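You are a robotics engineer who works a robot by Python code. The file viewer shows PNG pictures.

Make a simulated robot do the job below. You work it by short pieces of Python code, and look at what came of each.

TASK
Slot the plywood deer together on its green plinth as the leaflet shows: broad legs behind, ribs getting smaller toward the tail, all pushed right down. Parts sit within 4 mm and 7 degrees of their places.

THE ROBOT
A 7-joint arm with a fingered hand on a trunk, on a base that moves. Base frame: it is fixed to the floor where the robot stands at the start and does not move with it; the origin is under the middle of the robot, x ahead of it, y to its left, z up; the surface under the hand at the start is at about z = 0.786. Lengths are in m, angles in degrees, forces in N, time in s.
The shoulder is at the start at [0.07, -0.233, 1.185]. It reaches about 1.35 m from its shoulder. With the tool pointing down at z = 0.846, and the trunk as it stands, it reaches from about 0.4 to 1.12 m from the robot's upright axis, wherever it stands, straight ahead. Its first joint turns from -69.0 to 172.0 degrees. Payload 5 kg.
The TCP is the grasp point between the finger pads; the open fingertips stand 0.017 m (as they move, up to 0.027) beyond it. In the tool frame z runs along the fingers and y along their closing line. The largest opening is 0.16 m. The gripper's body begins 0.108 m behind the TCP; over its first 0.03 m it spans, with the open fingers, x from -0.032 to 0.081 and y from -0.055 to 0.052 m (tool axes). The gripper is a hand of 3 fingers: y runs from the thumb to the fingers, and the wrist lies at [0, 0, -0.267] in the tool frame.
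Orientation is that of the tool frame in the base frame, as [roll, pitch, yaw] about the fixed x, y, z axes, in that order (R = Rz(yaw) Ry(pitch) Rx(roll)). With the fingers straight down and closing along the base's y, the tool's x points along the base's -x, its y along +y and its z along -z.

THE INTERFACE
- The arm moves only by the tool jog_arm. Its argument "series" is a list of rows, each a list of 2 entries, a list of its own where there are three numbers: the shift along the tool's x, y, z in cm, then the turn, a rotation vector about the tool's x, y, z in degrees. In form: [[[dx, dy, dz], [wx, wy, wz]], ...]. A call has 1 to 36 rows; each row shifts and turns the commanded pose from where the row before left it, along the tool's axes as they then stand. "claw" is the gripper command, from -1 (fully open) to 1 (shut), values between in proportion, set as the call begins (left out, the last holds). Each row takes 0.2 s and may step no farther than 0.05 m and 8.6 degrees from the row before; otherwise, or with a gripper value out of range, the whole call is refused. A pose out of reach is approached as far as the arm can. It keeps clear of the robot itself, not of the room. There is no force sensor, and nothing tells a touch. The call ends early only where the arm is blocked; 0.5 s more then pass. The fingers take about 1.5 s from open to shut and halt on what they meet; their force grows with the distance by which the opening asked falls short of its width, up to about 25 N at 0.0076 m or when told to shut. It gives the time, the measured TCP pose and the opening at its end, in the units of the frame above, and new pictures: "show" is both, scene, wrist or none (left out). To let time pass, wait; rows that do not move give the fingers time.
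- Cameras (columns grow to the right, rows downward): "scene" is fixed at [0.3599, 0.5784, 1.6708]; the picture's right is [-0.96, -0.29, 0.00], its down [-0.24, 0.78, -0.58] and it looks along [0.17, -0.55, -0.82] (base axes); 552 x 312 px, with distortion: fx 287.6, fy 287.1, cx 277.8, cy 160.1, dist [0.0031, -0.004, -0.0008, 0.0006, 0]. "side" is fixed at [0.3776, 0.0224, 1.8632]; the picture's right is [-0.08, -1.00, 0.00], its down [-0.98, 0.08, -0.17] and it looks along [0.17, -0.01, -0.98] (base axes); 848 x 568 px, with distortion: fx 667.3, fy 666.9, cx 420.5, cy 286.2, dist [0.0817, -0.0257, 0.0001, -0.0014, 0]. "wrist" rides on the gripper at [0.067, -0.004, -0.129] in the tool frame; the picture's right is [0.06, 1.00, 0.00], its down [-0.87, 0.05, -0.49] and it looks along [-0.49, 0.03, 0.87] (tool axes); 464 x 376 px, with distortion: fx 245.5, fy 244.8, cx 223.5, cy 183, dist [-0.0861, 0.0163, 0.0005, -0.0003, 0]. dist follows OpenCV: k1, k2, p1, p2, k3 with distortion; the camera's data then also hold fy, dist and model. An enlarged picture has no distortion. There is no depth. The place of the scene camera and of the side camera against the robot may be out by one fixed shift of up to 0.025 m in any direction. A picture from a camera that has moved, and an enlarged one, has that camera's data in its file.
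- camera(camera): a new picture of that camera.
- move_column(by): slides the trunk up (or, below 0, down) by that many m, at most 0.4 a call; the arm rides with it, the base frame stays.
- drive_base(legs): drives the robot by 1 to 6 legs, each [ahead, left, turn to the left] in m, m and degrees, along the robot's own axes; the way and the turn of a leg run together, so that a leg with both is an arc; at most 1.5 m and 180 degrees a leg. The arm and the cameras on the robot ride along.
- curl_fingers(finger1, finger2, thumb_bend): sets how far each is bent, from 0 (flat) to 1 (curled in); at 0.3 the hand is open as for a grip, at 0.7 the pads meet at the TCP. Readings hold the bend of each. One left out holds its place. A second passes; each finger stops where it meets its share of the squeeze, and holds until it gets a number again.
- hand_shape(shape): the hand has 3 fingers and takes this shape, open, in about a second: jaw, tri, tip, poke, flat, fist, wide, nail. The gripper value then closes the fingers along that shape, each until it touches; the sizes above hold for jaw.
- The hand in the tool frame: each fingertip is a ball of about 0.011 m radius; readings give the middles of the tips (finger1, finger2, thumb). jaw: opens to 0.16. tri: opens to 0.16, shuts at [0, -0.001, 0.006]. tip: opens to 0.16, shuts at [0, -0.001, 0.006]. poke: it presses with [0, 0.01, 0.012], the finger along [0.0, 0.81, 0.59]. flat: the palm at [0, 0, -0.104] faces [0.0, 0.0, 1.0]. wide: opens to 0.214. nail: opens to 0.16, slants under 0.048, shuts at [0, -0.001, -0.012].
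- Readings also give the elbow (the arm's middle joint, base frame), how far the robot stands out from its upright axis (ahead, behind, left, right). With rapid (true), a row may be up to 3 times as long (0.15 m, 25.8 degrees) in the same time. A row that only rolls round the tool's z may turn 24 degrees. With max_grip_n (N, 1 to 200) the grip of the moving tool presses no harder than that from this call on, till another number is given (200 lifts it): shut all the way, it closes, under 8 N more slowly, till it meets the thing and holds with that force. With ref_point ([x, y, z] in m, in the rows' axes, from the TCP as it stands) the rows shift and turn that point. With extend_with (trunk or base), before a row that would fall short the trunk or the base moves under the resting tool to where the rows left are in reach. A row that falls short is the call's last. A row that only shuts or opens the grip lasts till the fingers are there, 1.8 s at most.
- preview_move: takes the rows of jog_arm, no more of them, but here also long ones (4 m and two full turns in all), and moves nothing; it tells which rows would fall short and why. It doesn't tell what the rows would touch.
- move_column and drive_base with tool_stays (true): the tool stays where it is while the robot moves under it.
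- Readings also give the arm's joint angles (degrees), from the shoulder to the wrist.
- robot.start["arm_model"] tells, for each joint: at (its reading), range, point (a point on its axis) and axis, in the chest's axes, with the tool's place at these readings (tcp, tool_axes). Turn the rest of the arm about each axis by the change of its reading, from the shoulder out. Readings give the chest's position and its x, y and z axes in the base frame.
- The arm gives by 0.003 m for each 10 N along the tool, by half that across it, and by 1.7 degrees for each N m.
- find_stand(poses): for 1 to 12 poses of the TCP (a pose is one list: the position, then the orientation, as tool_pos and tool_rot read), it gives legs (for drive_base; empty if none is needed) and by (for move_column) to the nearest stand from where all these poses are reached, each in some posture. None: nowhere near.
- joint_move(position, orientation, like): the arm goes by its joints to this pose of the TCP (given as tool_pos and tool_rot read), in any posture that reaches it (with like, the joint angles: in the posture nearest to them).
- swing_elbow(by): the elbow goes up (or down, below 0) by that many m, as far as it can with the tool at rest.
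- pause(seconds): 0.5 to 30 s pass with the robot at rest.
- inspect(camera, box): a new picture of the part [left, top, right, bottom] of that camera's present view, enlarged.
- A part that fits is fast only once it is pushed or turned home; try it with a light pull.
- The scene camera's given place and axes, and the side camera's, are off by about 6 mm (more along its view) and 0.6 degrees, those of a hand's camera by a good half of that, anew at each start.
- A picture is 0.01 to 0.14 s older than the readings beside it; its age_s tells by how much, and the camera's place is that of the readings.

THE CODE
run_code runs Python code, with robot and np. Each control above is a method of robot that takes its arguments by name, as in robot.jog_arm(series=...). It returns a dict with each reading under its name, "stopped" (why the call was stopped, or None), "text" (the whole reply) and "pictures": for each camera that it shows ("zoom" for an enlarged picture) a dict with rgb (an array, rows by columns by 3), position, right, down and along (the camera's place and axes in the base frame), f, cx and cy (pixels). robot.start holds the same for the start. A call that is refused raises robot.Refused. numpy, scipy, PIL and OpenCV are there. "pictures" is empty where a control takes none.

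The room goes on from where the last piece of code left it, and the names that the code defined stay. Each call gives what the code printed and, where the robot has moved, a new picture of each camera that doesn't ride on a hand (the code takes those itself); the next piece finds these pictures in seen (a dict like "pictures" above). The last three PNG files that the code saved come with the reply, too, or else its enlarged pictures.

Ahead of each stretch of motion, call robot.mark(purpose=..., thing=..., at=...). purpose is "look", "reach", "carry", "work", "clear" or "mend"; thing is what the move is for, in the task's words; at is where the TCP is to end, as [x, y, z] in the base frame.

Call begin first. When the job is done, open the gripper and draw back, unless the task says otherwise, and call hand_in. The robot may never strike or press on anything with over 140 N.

Request:
begin()

```text
The code runs in /workdir/runs/start0.
clock: 0.0
tool_pos: [0.5776, -0.2841, 1.1178]
tool_rot: [180.0, 0.0, 180.0]
grip_width: 0.16
shape: jaw
bend: [0.3, 0.3, 0.3]
fingertips: [[0.0152, 0.0899, 0.0069], [-0.0144, 0.0901, 0.0069], [-0.0003, -0.0922, 0.005]]
joint angles: [-17.4, 144.7, 30.7, 126.7, -54.8, 39.6, 73.8]
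elbow: [0.2398, -0.5437, 1.6216]
trunk travel left (down, up): [-0.575, 0.365]
robot x, y, heading: [0.0031, 0.0004, 0.0]
stands out: [0.639, 0.28, 0.28, 0.645]
chest position: [0.0034, -0.0053, 1.1849]
chest axes: [[1.0, 0.0, -0.0029], [0.0, 1.0, 0.004], [0.0029, -0.004, 1.0]]
at 0 s; pictures: scene, side
```

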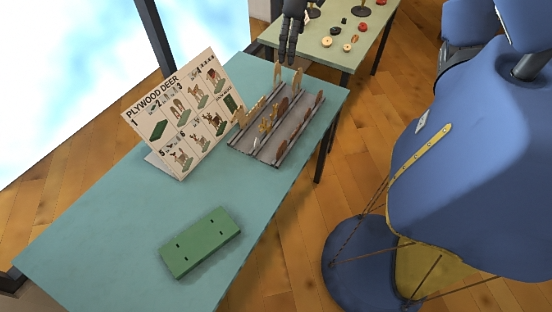

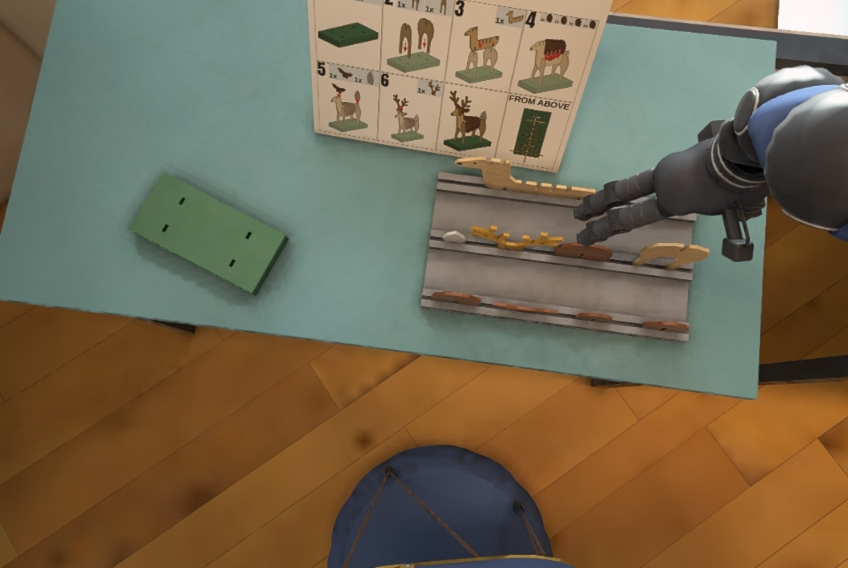

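```python
import numpy as np
from PIL import Image
print(robot.start.keys())
for k,v in robot.start.items():
    if k not in('pictures','text'): print(k,v)
for k,p in robot.start['pictures'].items():
    print(k,{a:b for a,b in p.items() if a!='rgb'})
r=robot.inspect(camera='side',box=[300,0,620,180]); Image.fromarray(r['pictures']['zoom']['rgb']).save('a.png'); print(r['text'],r['pictures']['zoom']['rgb'].shape)
r=robot.inspect(camera='scene',box=[115,40,255,185]); Image.fromarray(r['pictures']['zoom']['rgb']).save('b.png')
r=robot.inspect(camera='side',box=[410,140,730,350]); Image.fromarray(r['pictures']['zoom']['rgb']).save('c.png')
```

```text
dict_keys(['stopped', 'text', 'clock', 'tool_pos', 'tool_rot', 'grip_width', 'shape', 'bend', 'fingertips', 'joint angles', 'elbow', 'trunk travel left (down, up)', 'robot x, y, heading', 'stands out', 'chest position', 'chest axes', 'pictures', 'arm_model'])
stopped None
clock 0.0
tool_pos [0.5776, -0.2841, 1.1178]
tool_rot [180.0, 0.0, 180.0]
grip_width 0.16
shape jaw
bend [0.3, 0.3, 0.3]
fingertips [[0.0152, 0.0899, 0.0069], [-0.0144, 0.0901, 0.0069], [-0.0003, -0.0922, 0.005]]
joint angles [-17.4, 144.7, 30.7, 126.7, -54.8, 39.6, 73.8]
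elbow [0.2398, -0.5437, 1.6216]
trunk travel left (down, up) [-0.575, 0.365]
robot x, y, heading [0.0031, 0.0004, 0.0]
stands out [0.639, 0.28, 0.28, 0.645]
chest position [0.0034, -0.0053, 1.1849]
chest axes [[1.0, 0.0, -0.0029], [0.0, 1.0, 0.004], [0.0029, -0.004, 1.0]]
arm_model {'at': [-17.37, 144.73, 30.72, 126.71, -54.76, 39.59, 73.77], 'range': [[-66.0, 170.0], [-23.0, 147.0], [-147.0, 147.0], [2.0, 144.0], [-84.0, 84.0], [-115.0, 115.0], [-172.0, 172.0]], 'point': [[0.0666, -0.1405, 0.0013], [0.0666, -0.2284, 0.0017], [0.1073, -0.3252, 0.1335], [0.2364, -0.5352, 0.442], [0.5119, -0.2557, 0.2766], [0.5699, -0.273, 0.2044], [0.5702, -0.2735, 0.1494]], 'axis': [[0.0, -1.0, 0.004], [-0.9553, 0.0012, 0.2957], [0.2415, -0.5742, 0.7823], [-0.3412, 0.7044, 0.6224], [0.7366, -0.211, 0.6426], [0.2801, 0.96, -0.0058], [0.005, -0.0075, -1.0]], 'slides': [False, False, False, False, False, False, False], 'tcp': [0.5712, -0.275, -0.0623], 'tool_axes': [[-1.0, 0.0006, -0.005], [0.0006, 1.0, -0.0075], [0.005, -0.0075, -1.0]]}
scene {'position': array([0.3599, 0.5784, 1.6708]), 'right': array([-0.9561, -0.293 ,  0.    ]), 'down': array([-0.2395,  0.7817, -0.5758]), 'along': array([ 0.1687, -0.5506, -0.8176]), 'f': 287.6, 'cx': 277.8, 'cy': 160.1, 'fy': 287.1, 'dist': array([ 0.0031, -0.004 , -0.0008,  0.0006,  0.    ]), 'model': 'radial', 'age_s': 0.105}
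wrist {'position': array([ 0.5111, -0.2896,  1.246 ]), 'right': array([-0.0615,  0.9981,  0.0017]), 'down': array([0.869 , 0.0528, 0.4921]), 'along': array([ 0.4911,  0.0317, -0.8705]), 'f': 245.5, 'cx': 223.5, 'cy': 183.0, 'fy': 244.8, 'dist': array([-0.0861,  0.0163,  0.0005, -0.0003,  0.    ]), 'model': 'radial', 'age_s': 0.118}
side {'position': array([0.3776, 0.0224, 1.8632]), 'right': array([-0.0824, -0.9966,  0.    ]), 'down': array([-0.9816,  0.0812, -0.1726]), 'along': array([ 0.172 , -0.0142, -0.985 ]), 'f': 667.3, 'cx': 420.5, 'cy': 286.2, 'fy': 666.9, 'dist': array([ 0.0817, -0.0257,  0.0001, -0.0014,  0.    ]), 'model': 'radial', 'age_s': 0.1}
2.67 times; it has an f, cx and cy of its own (572, 848, 3)
at 0 s; pictures: a.png, b.png, c.png
```

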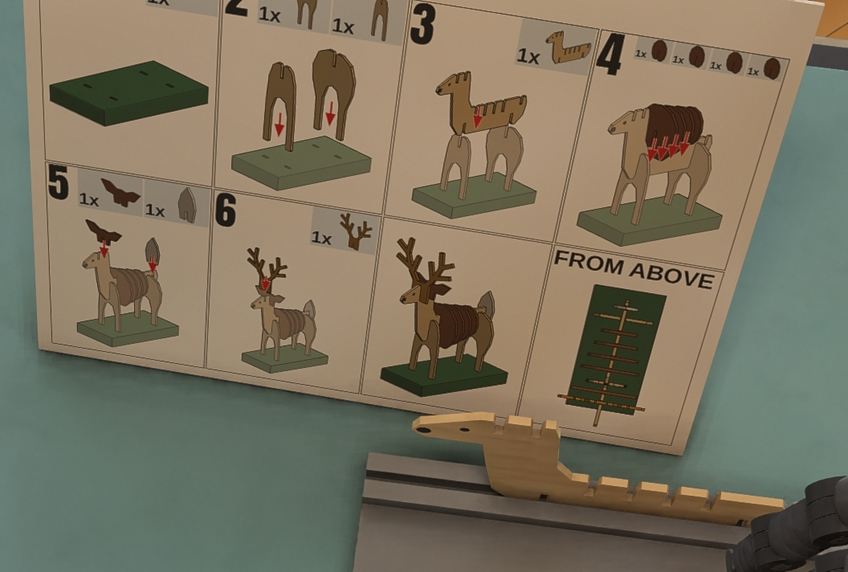

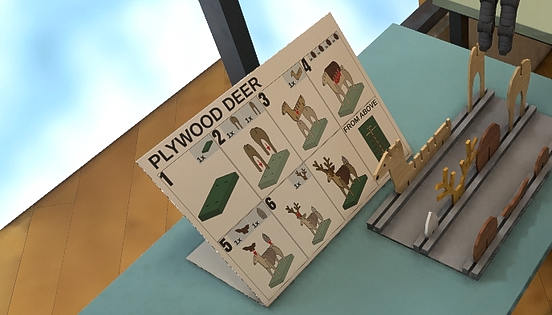

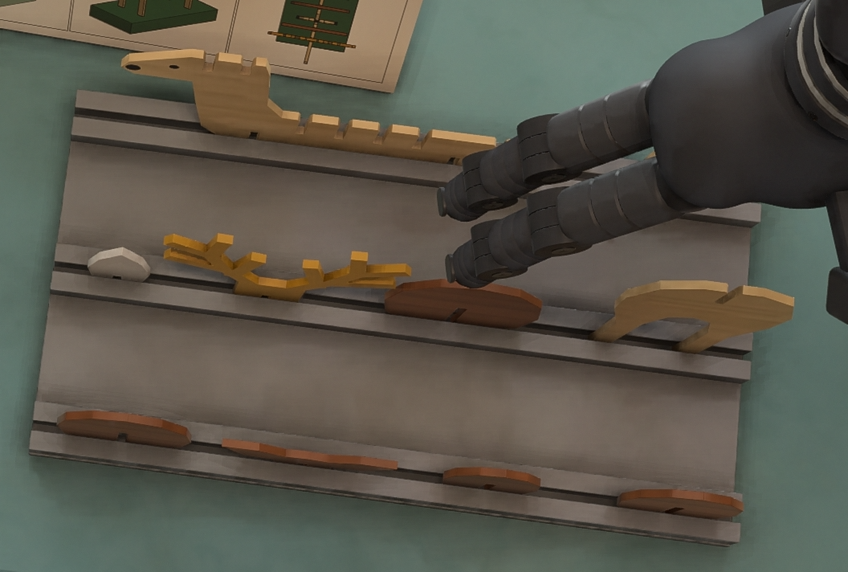

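```python
def zoom(cam,box,name=None):
    r=robot.inspect(camera=cam,box=[int(b) for b in box]); p=r['pictures']['zoom']
    if name: Image.fromarray(p['rgb']).save(name)
    return p
zoom('side',[440,0,600,100],'a.png'); zoom('side',[440,80,580,174],'b.png'); zoom('side',[310,55,450,150],'c.png')
```

```text
at 0 s; pictures: a.png, b.png, c.png
```

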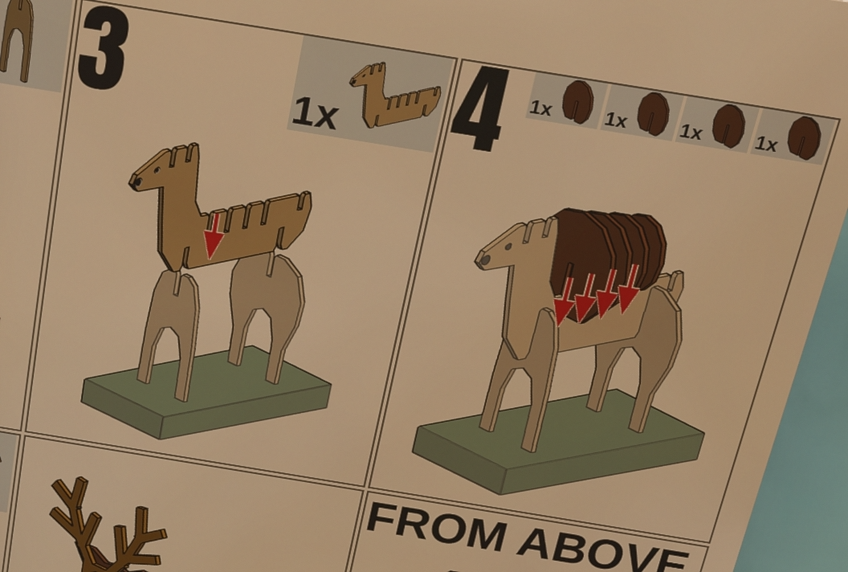

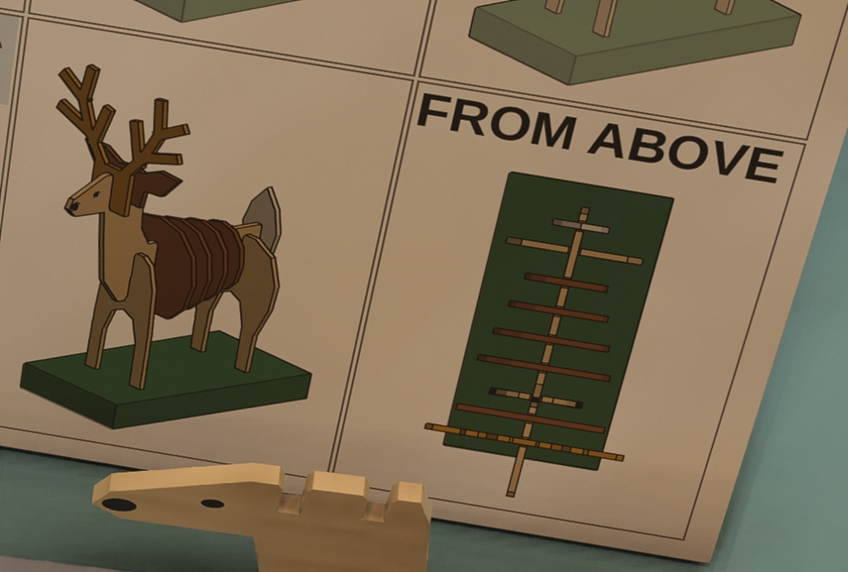

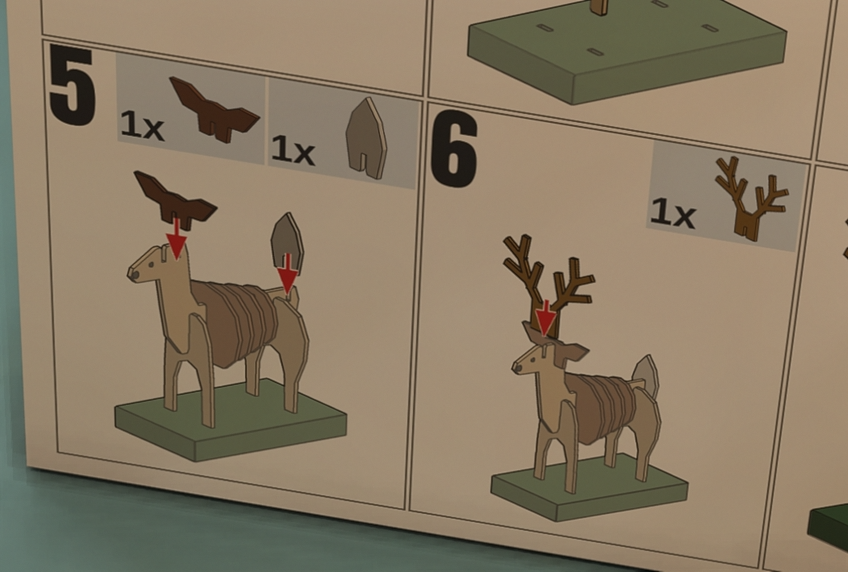

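```python
def cam(c,name=None,s=2):
    r=robot.camera(camera=c); p=r['pictures'][c]
    if name:
        im=Image.fromarray(p['rgb']); im.resize((im.width*s,im.height*s),Image.LANCZOS).save(name)
    return p
w0=cam('wrist','a.png')
p=zoom('scene',[220,50,340,175]); Image.fromarray(p['rgb']).resize((1104,624*1),Image.LANCZOS).save('b.png'); print(p['rgb'].shape,{a:b for a,b in p.items() if a!='rgb'})
zoom('side',[110,160,310,305],'c.png')
```

```text
(315, 552, 3) {'position': array([0.3599, 0.5784, 1.6708]), 'right': array([-0.9561, -0.293 ,  0.    ]), 'down': array([-0.2395,  0.7817, -0.5758]), 'along': array([ 0.1687, -0.5506, -0.8176]), 'f': 723.0, 'cx': 270.4, 'cy': 276.9, 'age_s': 0.105}
at 0 s; pictures: a.png, b.png, c.png
```

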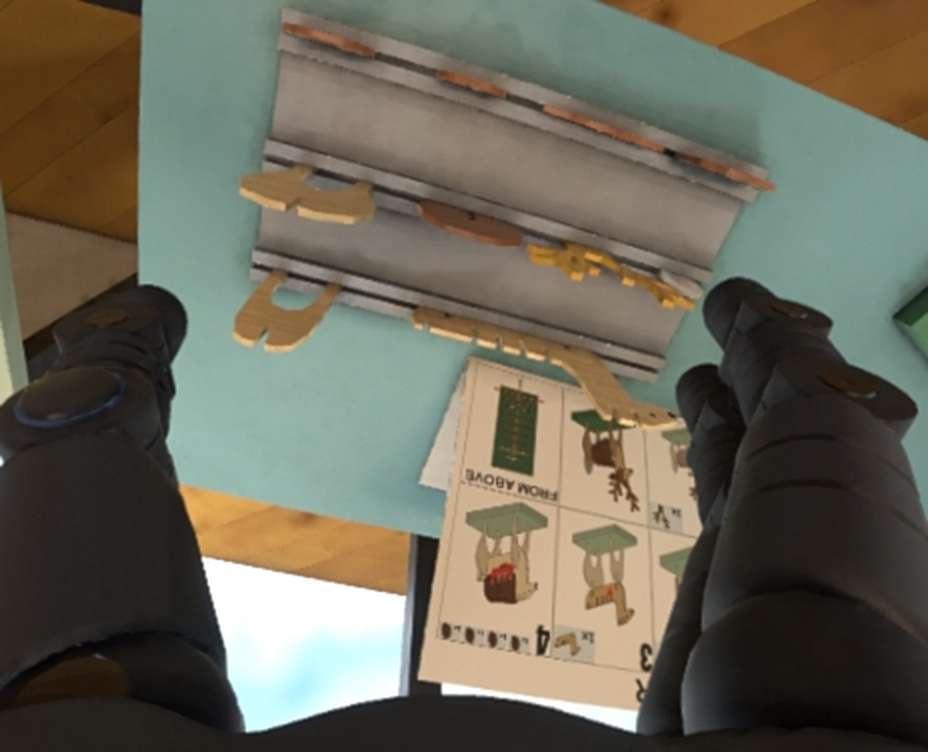

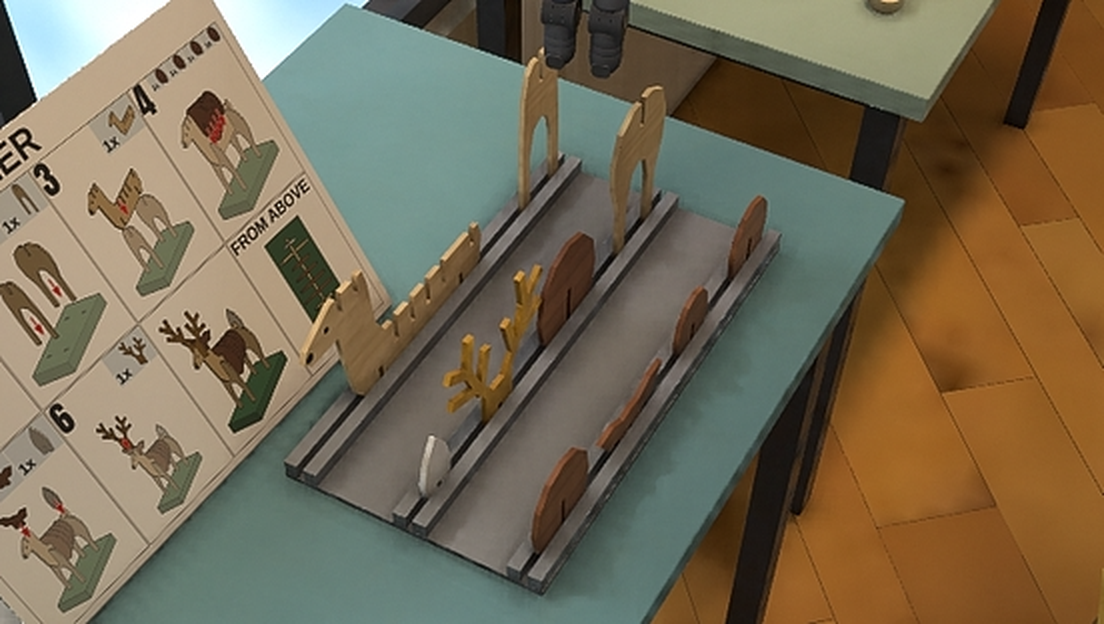

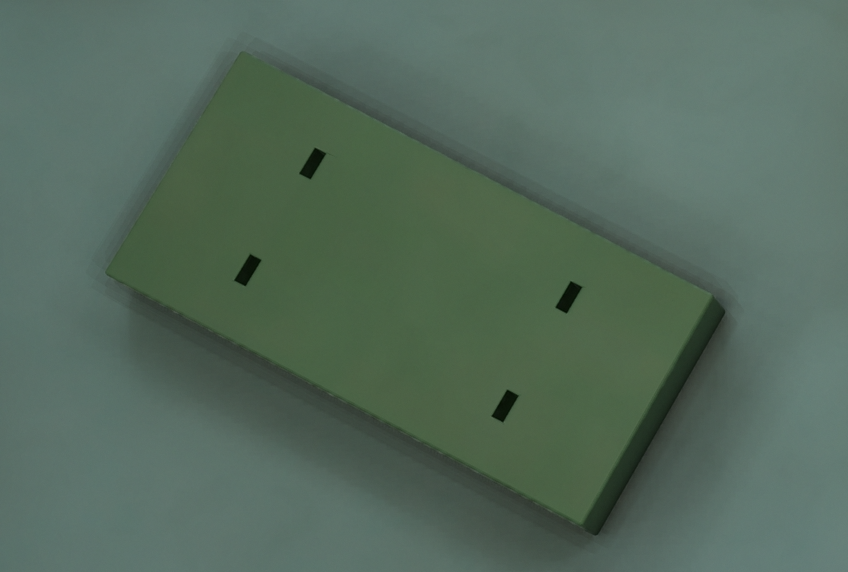

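```python
import cv2, pickle, os
from scipy.spatial.transform import Rotation as Rot
from scipy.optimize import least_squares
np.set_printoptions(precision=4,suppress=True,linewidth=160)
SIZE={'side':(848,568),'scene':(552,312),'wrist':(464,376)}
def Rtool(rpy): return Rot.from_euler('xyz',rpy,degrees=True).as_matrix()
def camR(p):
    M=np.array([p['right'],p['down'],p['along']],float).T
    U,S,Vt=np.linalg.svd(M); return U@Vt
def mosaic(c,box,k=6):
    """undistorted picture of the part box of camera c at k times, stitched from enlargements"""
    W,H=SIZE[c]; w,h=W/k,H/k
    l,t,r,b=box
    nx=max(1,int(np.ceil((r-l-w)/(w*0.8)))+1); ny=max(1,int(np.ceil((b-t-h)/(h*0.8)))+1)
    tiles=[]
    for y in (np.linspace(t,b-h,ny) if ny>1 else [(t+b-h)/2]):
        for x in (np.linspace(l,r-w,nx) if nx>1 else [(l+r-w)/2]):
            x=min(max(x,0),W-w); y=min(max(y,0),H-h)
            tiles.append(zoom(c,[round(x),round(y),min(W,round(x+w)),min(H,round(y+h))]))
    f=max(tl['f'] for tl in tiles)
    xs=[];ys=[]
    for tl in tiles:
        hh,ww=tl['rgb'].shape[:2]
        xs+=[(0-tl['cx'])/tl['f']*f,(ww-1-tl['cx'])/tl['f']*f]; ys+=[(0-tl['cy'])/tl['f']*f,(hh-1-tl['cy'])/tl['f']*f]
    cx=-np.floor(min(xs)); cy=-np.floor(min(ys)); Wm=int(max(xs)+cx)+1; Hm=int(max(ys)+cy)+1
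    acc=np.zeros((Hm,Wm,3),np.float32); wt=np.zeros((Hm,Wm),np.float32)
    for tl in tiles:
        hh,ww=tl['rgb'].shape[:2]; s=f/tl['f']
        A=np.array([[s,0,cx-s*tl['cx']],[0,s,cy-s*tl['cy']]])
        wx=np.minimum(np.arange(ww),np.arange(ww)[::-1])[None,:]; wy=np.minimum(np.arange(hh),np.arange(hh)[::-1])[:,None]
        wg=(np.minimum(wx,wy).astype(np.float32))**2
        acc+=cv2.warpAffine(tl['rgb'].astype(np.float32),A,(Wm,Hm),flags=cv2.INTER_CUBIC,borderMode=cv2.BORDER_REPLICATE)*cv2.warpAffine(wg,A,(Wm,Hm))[...,None]
        wt+=cv2.warpAffine(wg,A,(Wm,Hm))
    rgb=np.clip(acc/np.maximum(wt,1e-6)[...,None],0,255).astype(np.uint8)
    p={k_:tiles[0][k_] for k_ in('position','right','down','along')}
    p.update(rgb=rgb,f=f,cx=cx,cy=cy,cam=c,ntiles=len(tiles))
    return p
for c,box in [('side',[400,140,541,234]),('side',[440,80,580,174]),('scene',[220,50,312,102]),('wrist',[100,50,177,112]),('wrist',[200,150,277,212])]:
    p=zoom(c,box); print(c,p['rgb'].shape,{a:b for a,b in p.items() if a!='rgb'})
S0=mosaic('side',[405,140,725,350]); C0=mosaic('scene',[215,50,335,178]); W0=mosaic('wrist',[105,0,400,225],k=4)
SP0=mosaic('side',[115,160,305,305]); CP0=mosaic('scene',[150,198,250,290])
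for n,p in dict(S0=S0,C0=C0,W0=W0,SP0=SP0,CP0=CP0).items(): print(n,p['rgb'].shape,p['f'],p['cx'],p['cy'],p['ntiles'])
Image.fromarray(S0['rgb']).save('a.png');Image.fromarray(C0['rgb']).save('b.png');Image.fromarray(W0['rgb']).save('c.png')
```

```text
side (572, 848, 3) {'position': array([0.3776, 0.0224, 1.8632]), 'right': array([-0.0824, -0.9966,  0.    ]), 'down': array([-0.9816,  0.0812, -0.1726]), 'along': array([ 0.172 , -0.0142, -0.985 ]), 'f': 4021.6, 'cx': 123.2, 'cy': 881.8, 'age_s': 0.1}
side (572, 848, 3) {'position': array([0.3776, 0.0224, 1.8632]), 'right': array([-0.0824, -0.9966,  0.    ]), 'down': array([-0.9816,  0.0812, -0.1726]), 'along': array([ 0.172 , -0.0142, -0.985 ]), 'f': 4065.3, 'cx': -118.5, 'cy': 1249.5, 'age_s': 0.1}
scene (315, 552, 3) {'position': array([0.3599, 0.5784, 1.6708]), 'right': array([-0.9561, -0.293 ,  0.    ]), 'down': array([-0.2395,  0.7817, -0.5758]), 'along': array([ 0.1687, -0.5506, -0.8176]), 'f': 1725.8, 'cx': 346.7, 'cy': 662.1, 'age_s': 0.105}
wrist (380, 464, 3) {'position': array([ 0.5111, -0.2896,  1.246 ]), 'right': array([-0.0615,  0.9981,  0.0017]), 'down': array([0.869 , 0.0528, 0.4921]), 'along': array([ 0.4911,  0.0317, -0.8705]), 'f': 1374.0, 'cx': 725.7, 'cy': 783.1, 'age_s': 0.118}
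wrist (380, 464, 3) {'position': array([ 0.5111, -0.2896,  1.246 ]), 'right': array([-0.0615,  0.9981,  0.0017]), 'down': array([0.869 , 0.0528, 0.4921]), 'along': array([ 0.4911,  0.0317, -0.8705]), 'f': 1471.8, 'cx': 141.1, 'cy': 202.2, 'age_s': 0.118}
S0 (1282, 1939, 3) 4077.7 96.0 892.0 9
C0 (772, 721, 3) 1727.3 378.0 663.0 6
W0 (974, 1280, 3) 970.1 512.0 794.0 9
SP0 (875, 1139, 3) 4039.9 1828.0 761.0 4
CP0 (556, 601, 3) 1724.3 768.0 -226.0 4
at 0 s; pictures: a.png, b.png, c.png
```

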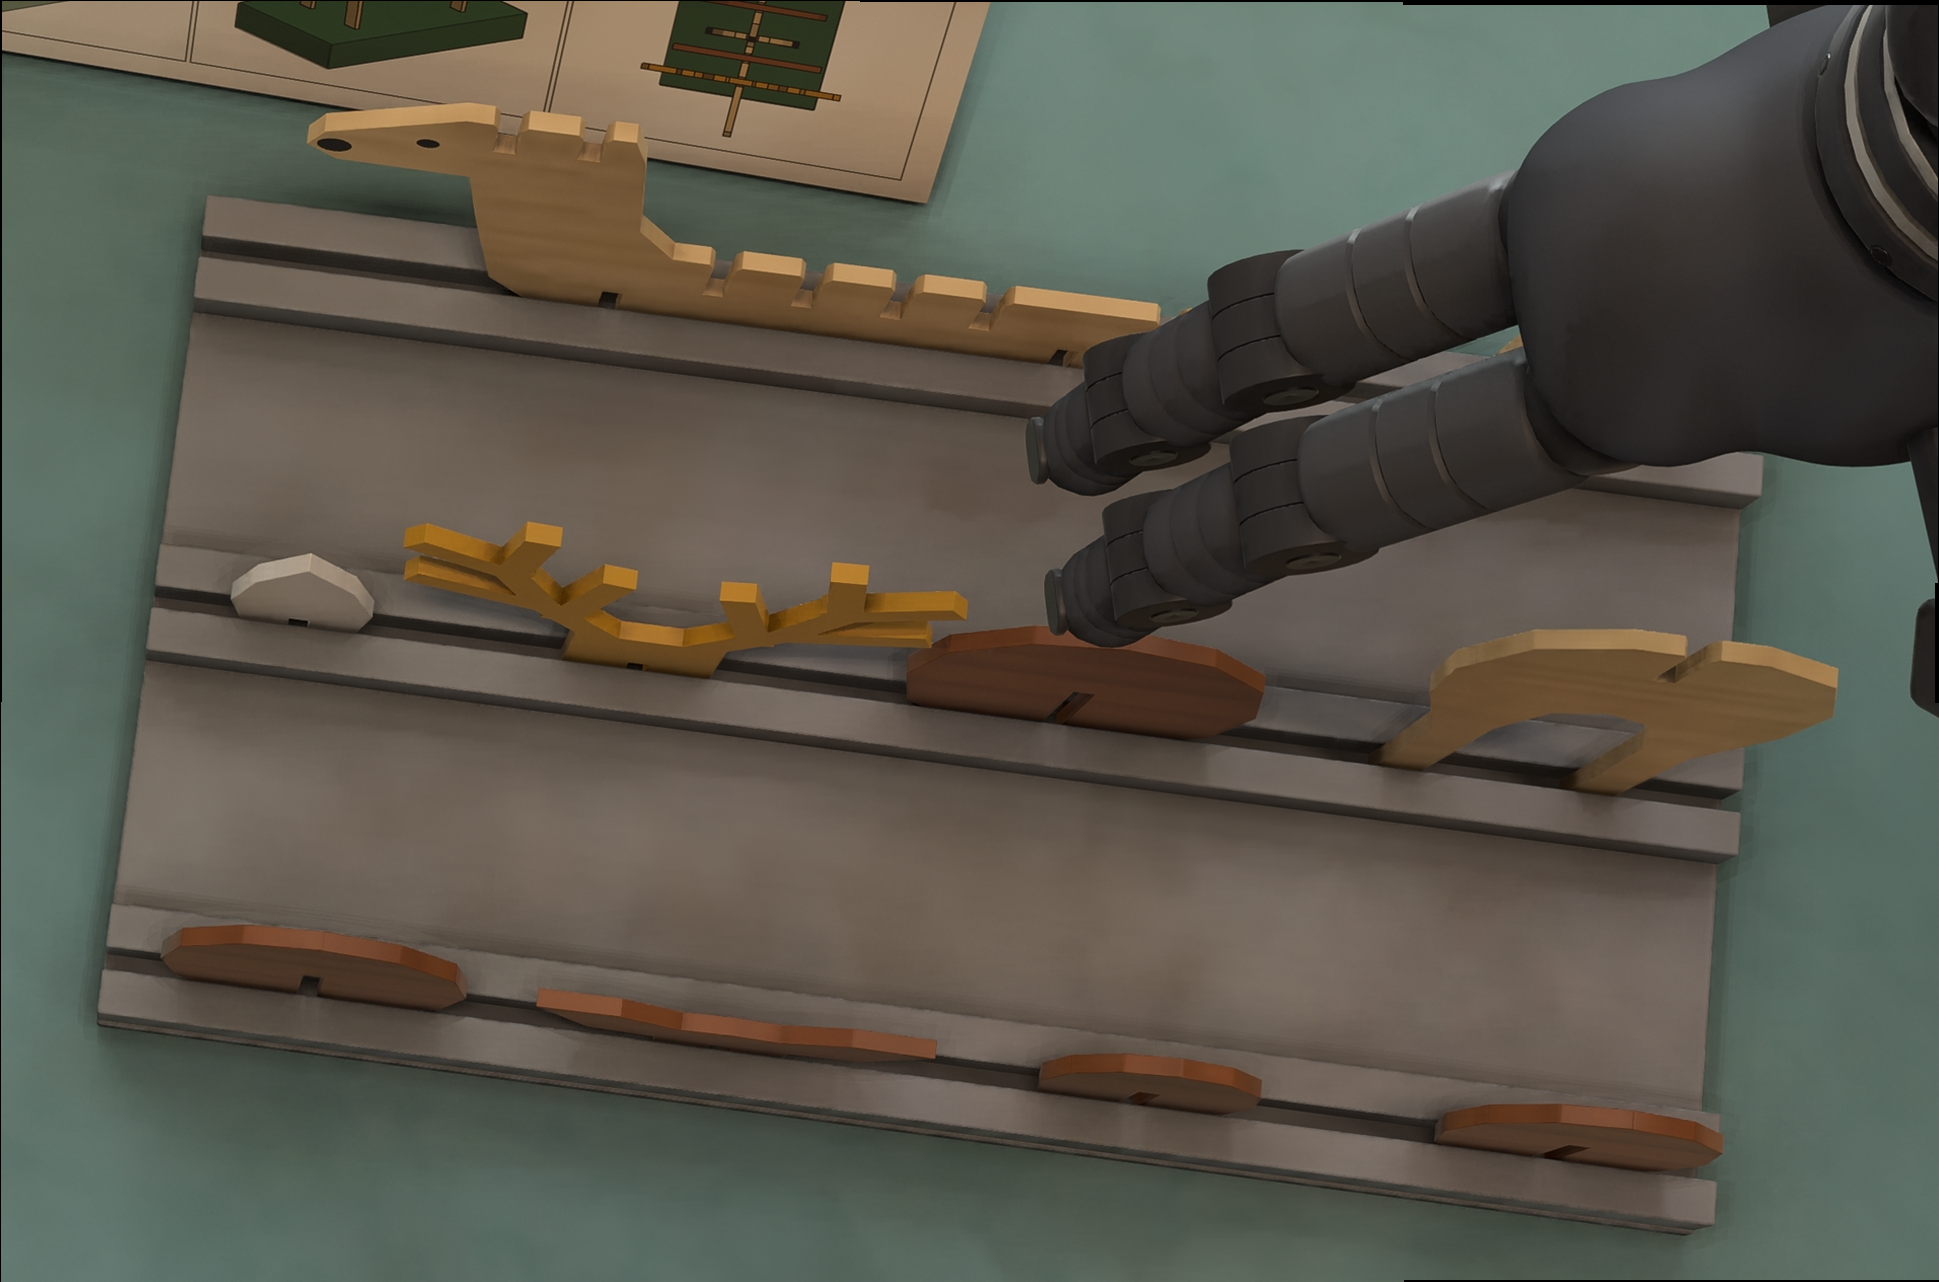

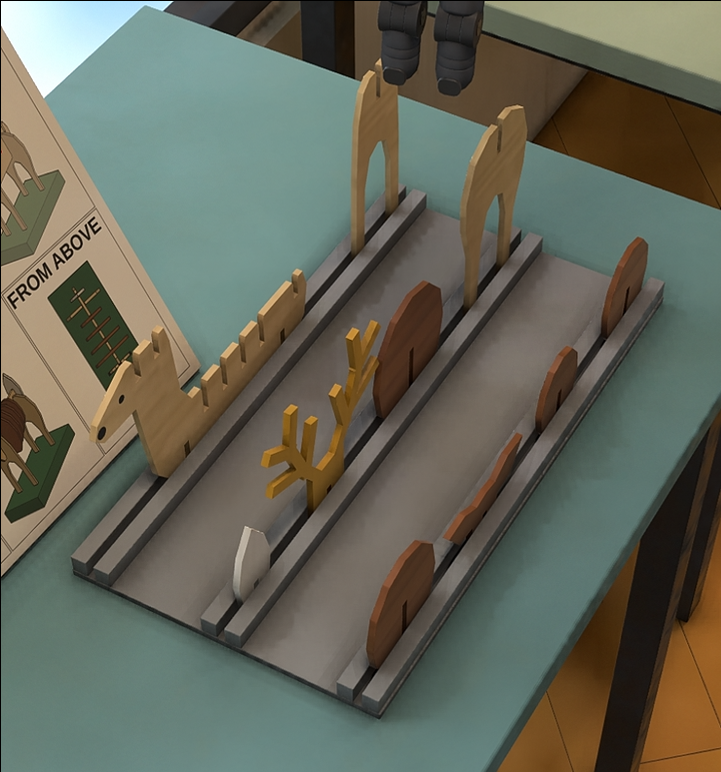

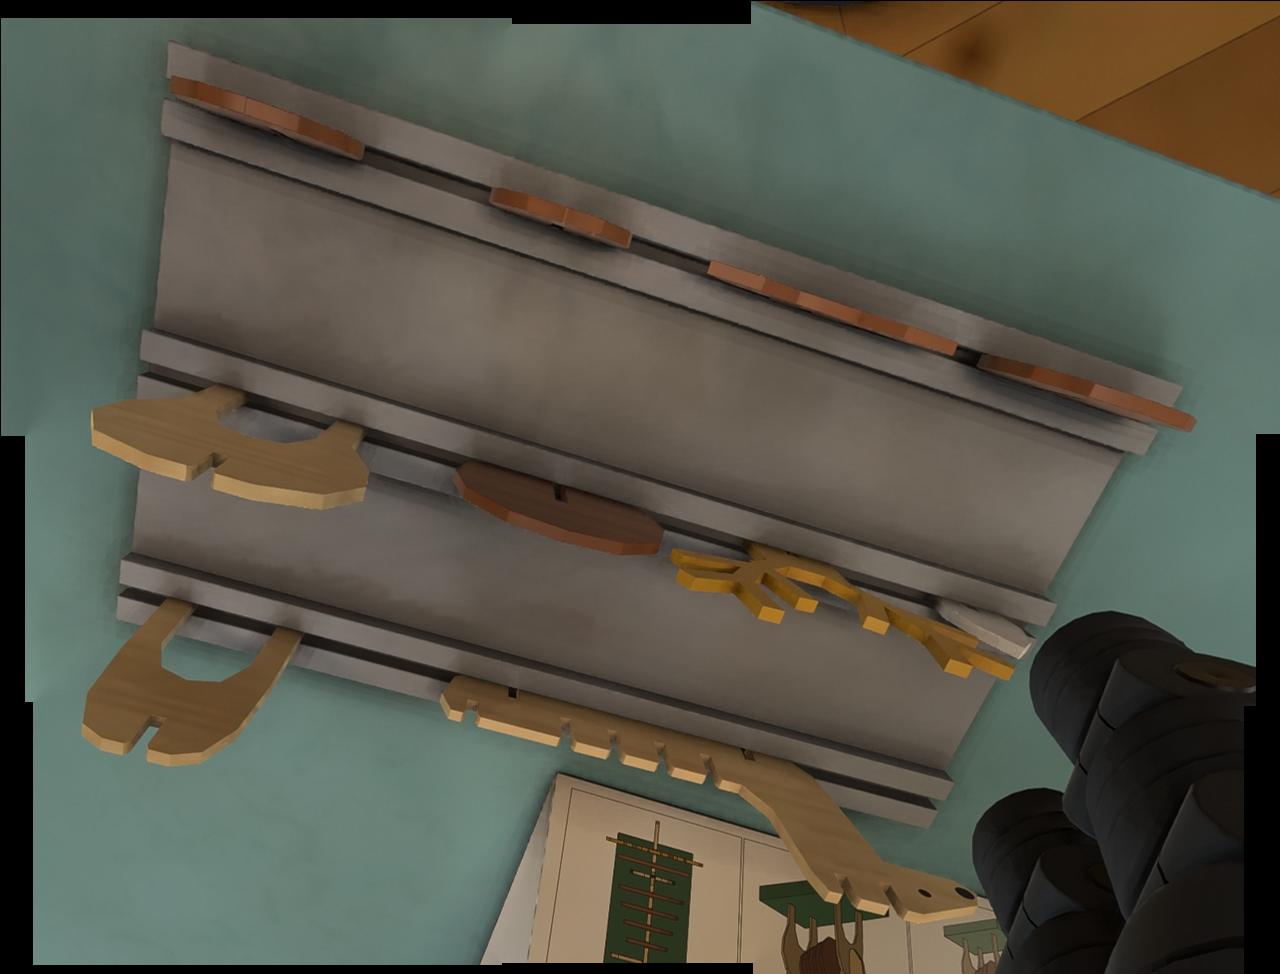

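```python
CORR={'side':np.zeros(6),'scene':np.zeros(6),'wrist':np.zeros(6)}  # shift (camera axes), rotvec (camera axes)
def pose(p,corr=None):
    c=(corr or CORR)[p['cam']]; R=camR(p); t=np.array(p['position'],float)
    if 'adj' in p and corr is None:
        a=p['adj']; t=t+a[:3]; R=Rot.from_rotvec(a[3:]).as_matrix()@R
    return t+R@c[:3], R@Rot.from_rotvec(c[3:]).as_matrix()
def proj(P,p,corr=None):
    t,R=pose(p,corr); Q=(np.asarray(P,float)-t)@R
    return np.stack([Q[...,0]/Q[...,2]*p['f']+p['cx'],Q[...,1]/Q[...,2]*p['f']+p['cy']],-1)
def ray(uv,p,corr=None):
    t,R=pose(p,corr); uv=np.asarray(uv,float)
    d=np.stack([(uv[...,0]-p['cx'])/p['f'],(uv[...,1]-p['cy'])/p['f'],np.ones(uv.shape[:-1])],-1)@R.T
    return t,d/np.linalg.norm(d,axis=-1,keepdims=True)
def onplane(uv,p,P0,n=(0,0,1)):
    t,d=ray(uv,p); n=np.array(n,float); s=((np.array(P0,float)-t)@n)/(d@n); return t+d*np.asarray(s)[...,None]
def onz(uv,p,z): return onplane(uv,p,(0,0,z))
def tri(obs):
    A=np.zeros((3,3));b=np.zeros(3)
    for p,uv in obs:
        t,d=ray(uv,p); M=np.eye(3)-np.outer(d,d); A+=M;b+=M@t
    X=np.linalg.solve(A,b); return X,[np.round(proj(X,p)-np.array(uv),1) for p,uv in obs]
# rail corners: (row 0 far..2 near, edge 0..3 far to near, end +1 left/-1 right)
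oS={(0,0,1):(208,196),(0,1,1):(202,236),(0,2,1):(199,256),(0,3,1):(194,297),(1,0,1):(160,544),(1,1,1):(155,586),(1,2,1):(152,606),(1,3,1):(146,649),(2,0,1):(111,904),(2,1,1):(106,948),(2,2,1):(103,969),(2,3,1):(97,1014),(0,3,-1):(1762,496),(0,2,-1):(1764,455),(1,1,-1):(1743,790),(1,2,-1):(1741,813),(1,3,-1):(1738,856),(2,0,-1):(1721,1114),(2,2,-1):(1717,1182),(2,3,-1):(1714,1225)}
oW={(2,3,-1):(168,41),(2,2,-1):(166,77),(2,1,-1):(164,98),(2,0,-1):(161,133),(1,3,-1):(143,329),(1,2,-1):(140,358),(1,1,-1):(138,376),(0,3,-1):(122,558),(0,2,-1):(120,582),(0,1,-1):(118,596),(0,0,-1):(116,619),(2,3,1):(1183,387),(2,0,1):(1146,455),(1,3,1):(1057,607),(0,3,1):(954,782),(0,2,1):(944,798),(0,1,1):(938,809),(0,0,1):(929,827)}
oC={(0,0,1):(70,557),(0,1,1):(86,563),(0,2,1):(94,568),(0,3,1):(109,574),(1,0,1):(201,619),(1,1,1):(217,626),(1,2,1):(225,631),(1,3,1):(241,638),(2,0,1):(336,683),(2,1,1):(353,691),(2,2,1):(362,696),(2,3,1):(380,703),(0,1,-1):(405,187),(0,2,-1):(414,190),(0,3,-1):(427,195),(1,1,-1):(521,231),(1,2,-1):(529,234),(1,3,-1):(543,238),(2,3,-1):(664,284)}
def rackpt(k,x):
    cx_,cy_,z,th,L,pitch,g,w=x
    u=np.array([np.cos(th),np.sin(th),0]); v=np.array([-np.sin(th),np.cos(th),0])
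    off=(1-k[0])*pitch+[g/2+w,g/2,-g/2,-g/2-w][k[1]]
    return np.array([cx_,cy_,z])+u*off+v*k[2]*L/2
def res(x):
    corr={'side':x[8:14],'scene':x[14:20],'wrist':x[20:26]}; r=[]
    for p,o in((S0,oS),(W0,oW),(C0,oC)):
        for k,uv in o.items(): r+=list(proj(rackpt(k,x[:8]),p,corr)-uv)
    sh=x[26:29]
    for c,p in(('side',S0),('scene',C0)):
        r+=list((corr[c][:3]-camR(p).T@sh)/np.array([.004,.004,.007]))+list(corr[c][3:]/np.radians(.45))
    r+=list(corr['wrist'][:3]/.0025)+list(corr['wrist'][3:]/np.radians(.3))+list(sh/.012)
    return np.array(r)
x0=np.r_[0.58,-0.22,0.80,-0.2,0.4,0.09,0.006,0.01,np.zeros(21)]
s=least_squares(res,x0,x_scale=0.01); x=s.x
print(x[:8],np.degrees(x[3])); print(x[8:14],x[14:20],x[20:26],x[26:]); print(np.round(s.fun,1))
print(np.sqrt(np.diag(np.linalg.inv(s.jac.T@s.jac))))
CORR.update(side=x[8:14],scene=x[14:20],wrist=x[20:26]); RK=x[:8]
Image.fromarray(SP0['rgb']).save('a.png');Image.fromarray(CP0['rgb']).resize((1202,1112),Image.LANCZOS).save('b.png')
```

```text
[ 0.6102 -0.2321  0.8001 -0.2145  0.4293  0.0999  0.0063  0.0116] -12.288253264861632
[ 0.0084 -0.0158 -0.0079 -0.0021 -0.002  -0.    ] [-0.015  -0.0157  0.002   0.0019  0.0069 -0.0071] [ 0.0004 -0.0007 -0.      0.0009  0.0027 -0.0015] [ 0.0152 -0.0086  0.0079]
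[-0.8 -0.9 -0.2 -0.9 -0.1  0.8 -0.5 -0.   0.3  0.3 -0.3 -0.5 -0.3  1.8  0.2  0.3  0.9  0.3  0.2 -1.2  0.1  0.8  0.4 -1.4 -0.2  0.4  0.5  0.4 -0.5  0.2  0.
 -0.1  0.3 -0.9  0.2  0.9 -0.1 -0.4  0.   0.2  0.8 -1.1 -0.6  0.4 -0.4 -0.8 -0.6  0.1 -0.3  0.9  0.   1.3  0.7 -1.2  0.1  1.2 -0.   0.7  0.8 -0.8  0.8 -1.1
  0.9 -0.2 -2.2  0.9  0.6 -2.7  0.7 -0.5 -0.1  1.9  0.2  0.7 -1.1  0.6  1.2  0.3 -0.1  1.3 -0.1  0.1 -0.3  1.1 -0.2 -0.3 -0.7  0.  -0.3 -1.  -0.7 -0.6  1.1
  0.3  0.4 -0.   0.3 -0.8 -1.3 -0.1  1.2  0.1 -0.7 -0.2 -0.5 -0.2  0.7 -0.4  0.1 -0.6 -0.2  0.6  0.2  0.3  0.3  0.3 -0.4 -0.3 -0.3 -0.  -0.7 -0.2  0.2  0.2
  0.9 -0.9  0.2 -0.3 -0.   0.2  0.5 -0.3  1.3 -0.7  0.7]
[0.0029 0.0027 0.0052 0.0036 0.0042 0.001  0.0002 0.0002 0.005  0.004  0.0064 0.0025 0.0024 0.0036 0.0047 0.0052 0.0089 0.0022 0.0029 0.0034 0.0025 0.0025
 0.0025 0.0024 0.0026 0.0033 0.0047 0.0065 0.0061]
at 0 s; pictures: a.png, b.png
```

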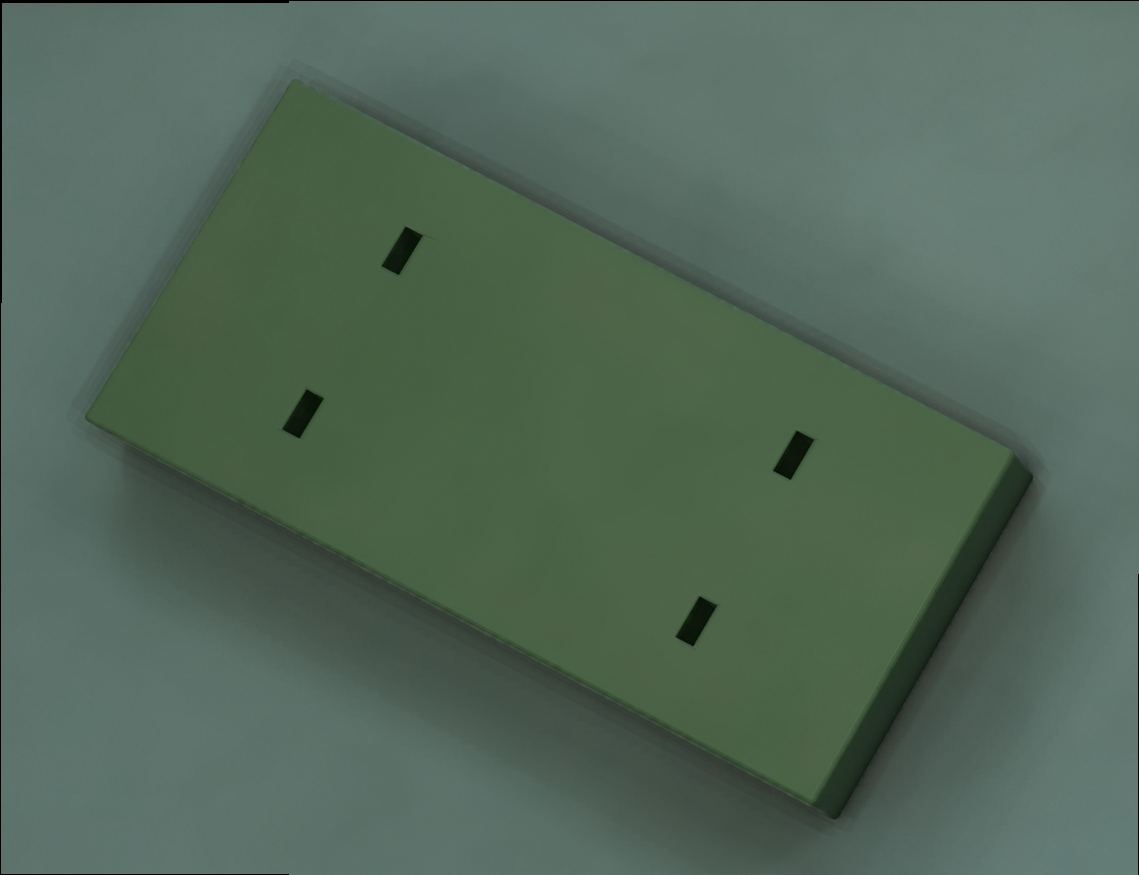

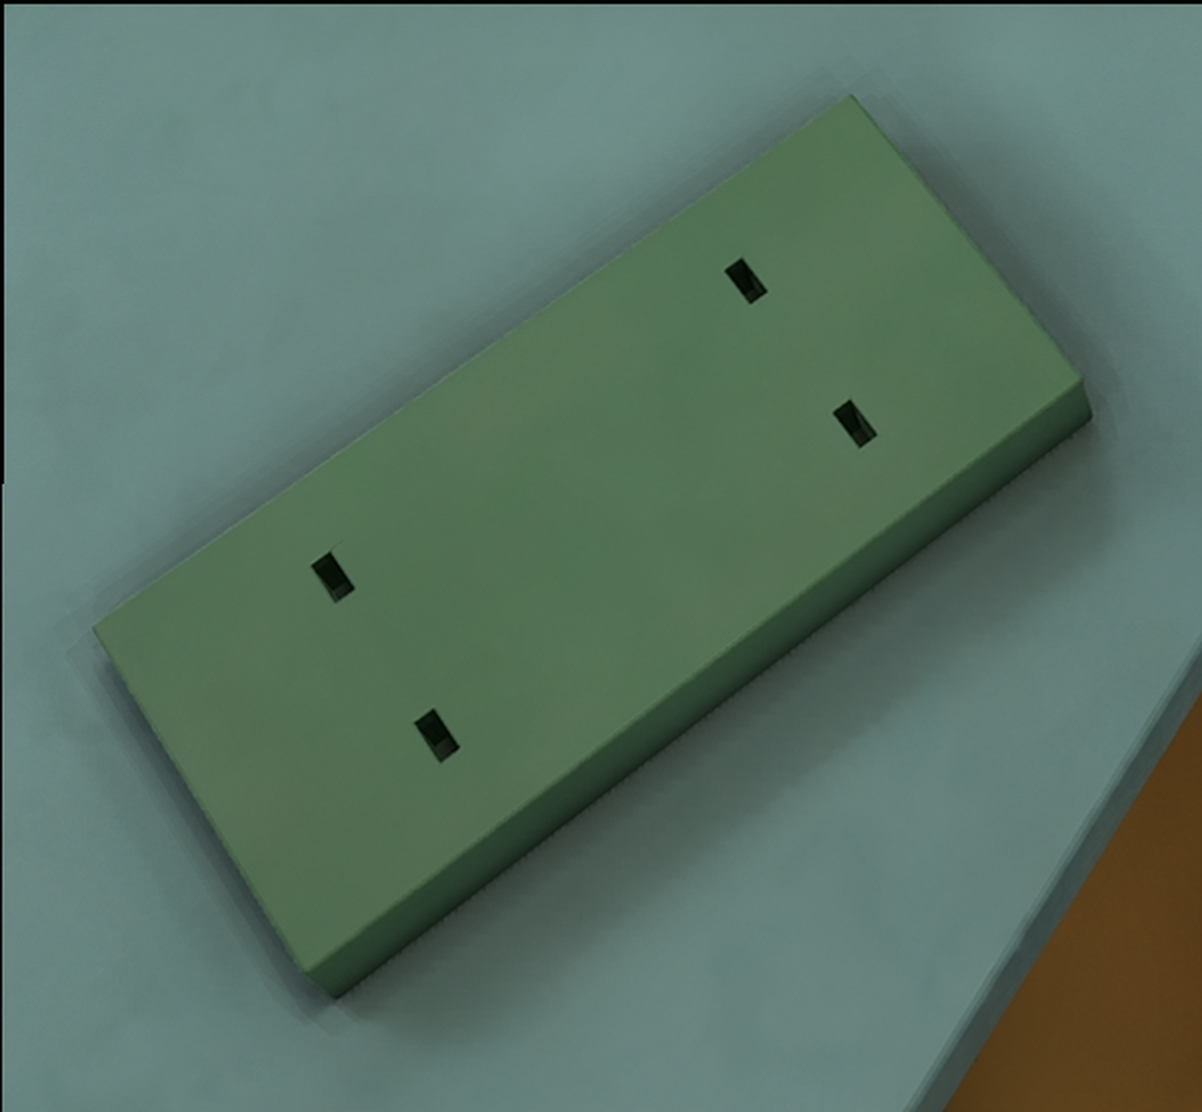

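```python
from PIL import ImageDraw
def holecorners(p,c,r=45):
    g=p['rgb'][...,1].astype(float); x0,y0=int(c[0]-r),int(c[1]-r); sub=g[y0:y0+2*r,x0:x0+2*r]
    K=8; big=cv2.resize(sub,None,fx=K,fy=K,interpolation=cv2.INTER_CUBIC); bg=np.median(sub)
    m=(big<bg*0.72).astype(np.uint8); n,lab,st,ce=cv2.connectedComponentsWithStats(m); i=1+np.argmax(st[1:,4])
    cs,_=cv2.findContours((lab==i).astype(np.uint8),cv2.RETR_EXTERNAL,cv2.CHAIN_APPROX_NONE)
    cont=(cs[0][:,0]+0.5)/K-0.5+[x0,y0]
    return (ce[i]+0.5)/K-0.5+[x0,y0],cont
hS=[holecorners(SP0,c) for c in[(402.5,250.5),(303,413.5),(793.5,455),(696.5,621)]]
hC=[holecorners(CP0,np.array(c)/2,22) for c in[(333,577),(437,735),(746,281),(855,423.5)]]
for a,b in zip(hS,hC): print(a[0],b[0],tri([(SP0,a[0]),(CP0,b[0])]))
def holes(q):
    x,y,z,th,a,b1,b2=q; e=np.array([np.cos(th),np.sin(th),0]); n=np.array([np.sin(th),-np.cos(th),0]); c=np.array([x,y,z])
    return np.array([c+e*a/2+n*b1/2,c+e*a/2-n*b1/2,c-e*a/2+n*b2/2,c-e*a/2-n*b2/2])
def res2(x):
    corr={'side':x[8:14],'scene':x[14:20],'wrist':x[20:26]}; H=holes(x[29:36])
    r=list(res(x[:29]))+list((proj(H,SP0,corr)-[a[0] for a in hS]).ravel()*2)+list((proj(H,CP0,corr)-[a[0] for a in hC]).ravel()*2)
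    return np.array(r)
s=least_squares(res2,np.r_[x,0.62,0.35,0.81,1.0,0.12,0.05,0.05],x_scale=0.01); x2=s.x
print(x2[:8],x2[8:14],x2[14:20],x2[20:26],x2[26:29],x2[29:],np.degrees(x2[[3,32]])); print(np.round(s.fun[-16:],1))
CORR.update(side=x2[8:14],scene=x2[14:20],wrist=x2[20:26]); RK=x2[:8]; PL=x2[29:]
for a in hS:
    P=onz(a[1],SP0,PL[2]); print(cv2.minAreaRect((P[:,:2]*1000).astype(np.float32)))
print(onz([(295,78),(84,418),(815,803),(1014,451)],SP0,PL[2]))
def rect(p,O,a,b,ra,rb,s=5000,grid=0.01):
    """picture p flattened onto the plane O+a*i+b*j ; a to the right, b up"""
    A,B=np.meshgrid(np.arange(ra[0],ra[1],1/s),np.arange(rb[1],rb[0],-1/s))
    uv=proj(np.array(O)+A[...,None]*np.array(a)+B[...,None]*np.array(b),p).astype(np.float32)
    im=cv2.remap(p['rgb'],uv[...,0],uv[...,1],cv2.INTER_CUBIC)
    im=np.clip(255*(im/255.)**0.75,0,255).astype(np.uint8); im=Image.fromarray(im)
    if grid:
        d=ImageDraw.Draw(im,'RGBA')
        for g in np.arange(np.ceil(ra[0]/grid),np.floor(ra[1]/grid)+1):
            X=(g*grid-ra[0])*s; d.line([(X,0),(X,im.height)],fill=(0,255,255,70)); d.text((X+2,0),'%d'%round(g*grid*1000),fill=(255,255,0))
        for g in np.arange(np.ceil(rb[0]/grid),np.floor(rb[1]/grid)+1):
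            Y=(rb[1]-g*grid)*s; d.line([(0,Y),(im.width,Y)],fill=(0,255,255,70)); d.text((0,Y-10),'%d'%round(g*grid*1000),fill=(255,255,0))
    return im
def stack(ims,name,horiz=False):
    ims=[i if isinstance(i,Image.Image) else Image.fromarray(i) for i in ims]
    if horiz:
        o=Image.new('RGB',(sum(i.width for i in ims),max(i.height for i in ims))); k=0
        for i in ims: o.paste(i,(k,0)); k+=i.width
    else:
        o=Image.new('RGB',(max(i.width for i in ims),sum(i.height for i in ims))); k=0
        for i in ims: o.paste(i,(0,k)); k+=i.height
    if name: o.save(name)
    return o
Z=np.array([0,0,1.])
def rackaxes():
    th=RK[3]; return np.array([np.cos(th),np.sin(th),0]),np.array([-np.sin(th),np.cos(th),0])
U,V=rackaxes()
for row,nm in enumerate('abc'):
    O=RK[:3]+U*((1-row)*RK[5]-0.0025)
    stack([rect(p,O,-V,Z,(-0.22,0.22),(-0.015,[0.135,0.135,0.08][row]),s=4000) for p in ((S0,C0,W0) if row<2 else (S0,C0))],nm+'.png')
```

```text
[401.7386 250.3748] [166.0705 288.1945] (array([0.7487, 0.3774, 0.8085]), [array([-0.2, -0.8]), array([0.4, 0.1])])
[302.5495 413.4285] [218.0677 367.3605] (array([0.7049, 0.4053, 0.8086]), [array([-0.2, -0.9]), array([0.5, 0.1])])
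[793.1679 454.7476] [372.5518 140.0365] (array([0.6824, 0.2727, 0.8088]), [array([-0.3, -1.1]), array([0.6, 0.2])])
[695.9181 620.8397] [427.0348 211.4399] (array([0.6385, 0.3006, 0.8087]), [array([-0.3, -1.2]), array([0.6, 0.2])])
[ 0.6102 -0.2322  0.8005 -0.2149  0.429   0.0998  0.0063  0.0116] [ 0.0092 -0.0157 -0.0075 -0.0018 -0.0025  0.0005] [-0.0137 -0.0155  0.0029  0.0025  0.0058 -0.0066] [ 0.0004 -0.0007 -0.      0.0009  0.0023 -0.0012] [ 0.0146 -0.0093  0.0073] [0.6936 0.3384 0.8091 1.005  0.1239 0.0519 0.0519] [-12.3156  57.5809]
[-0.2 -0.1  0.3  0.2 -0.2 -0.3  0.1 -0.1 -0.3 -0.2 -0.1 -0.2  0.5  0.4  0.7  0.2]
((748.717041015625, 376.708740234375), (5.7417378425598145, 12.907999038696289), 57.42789077758789)
((704.9419555664062, 404.6239013671875), (5.748210906982422, 12.914899826049805), 57.535465240478516)
((682.2843017578125, 272.1436767578125), (5.746920108795166, 12.941879272460938), 57.53154373168945)
((638.4765625, 300.0303649902344), (5.783629894256592, 12.937512397766113), 57.35479736328125)
[[0.8006 0.405  0.8091]
 [0.7086 0.4639 0.8091]
 [0.5861 0.2701 0.8091]
 [0.6783 0.2124 0.8091]]
at 0 s; pictures: a.png, b.png, c.png
```

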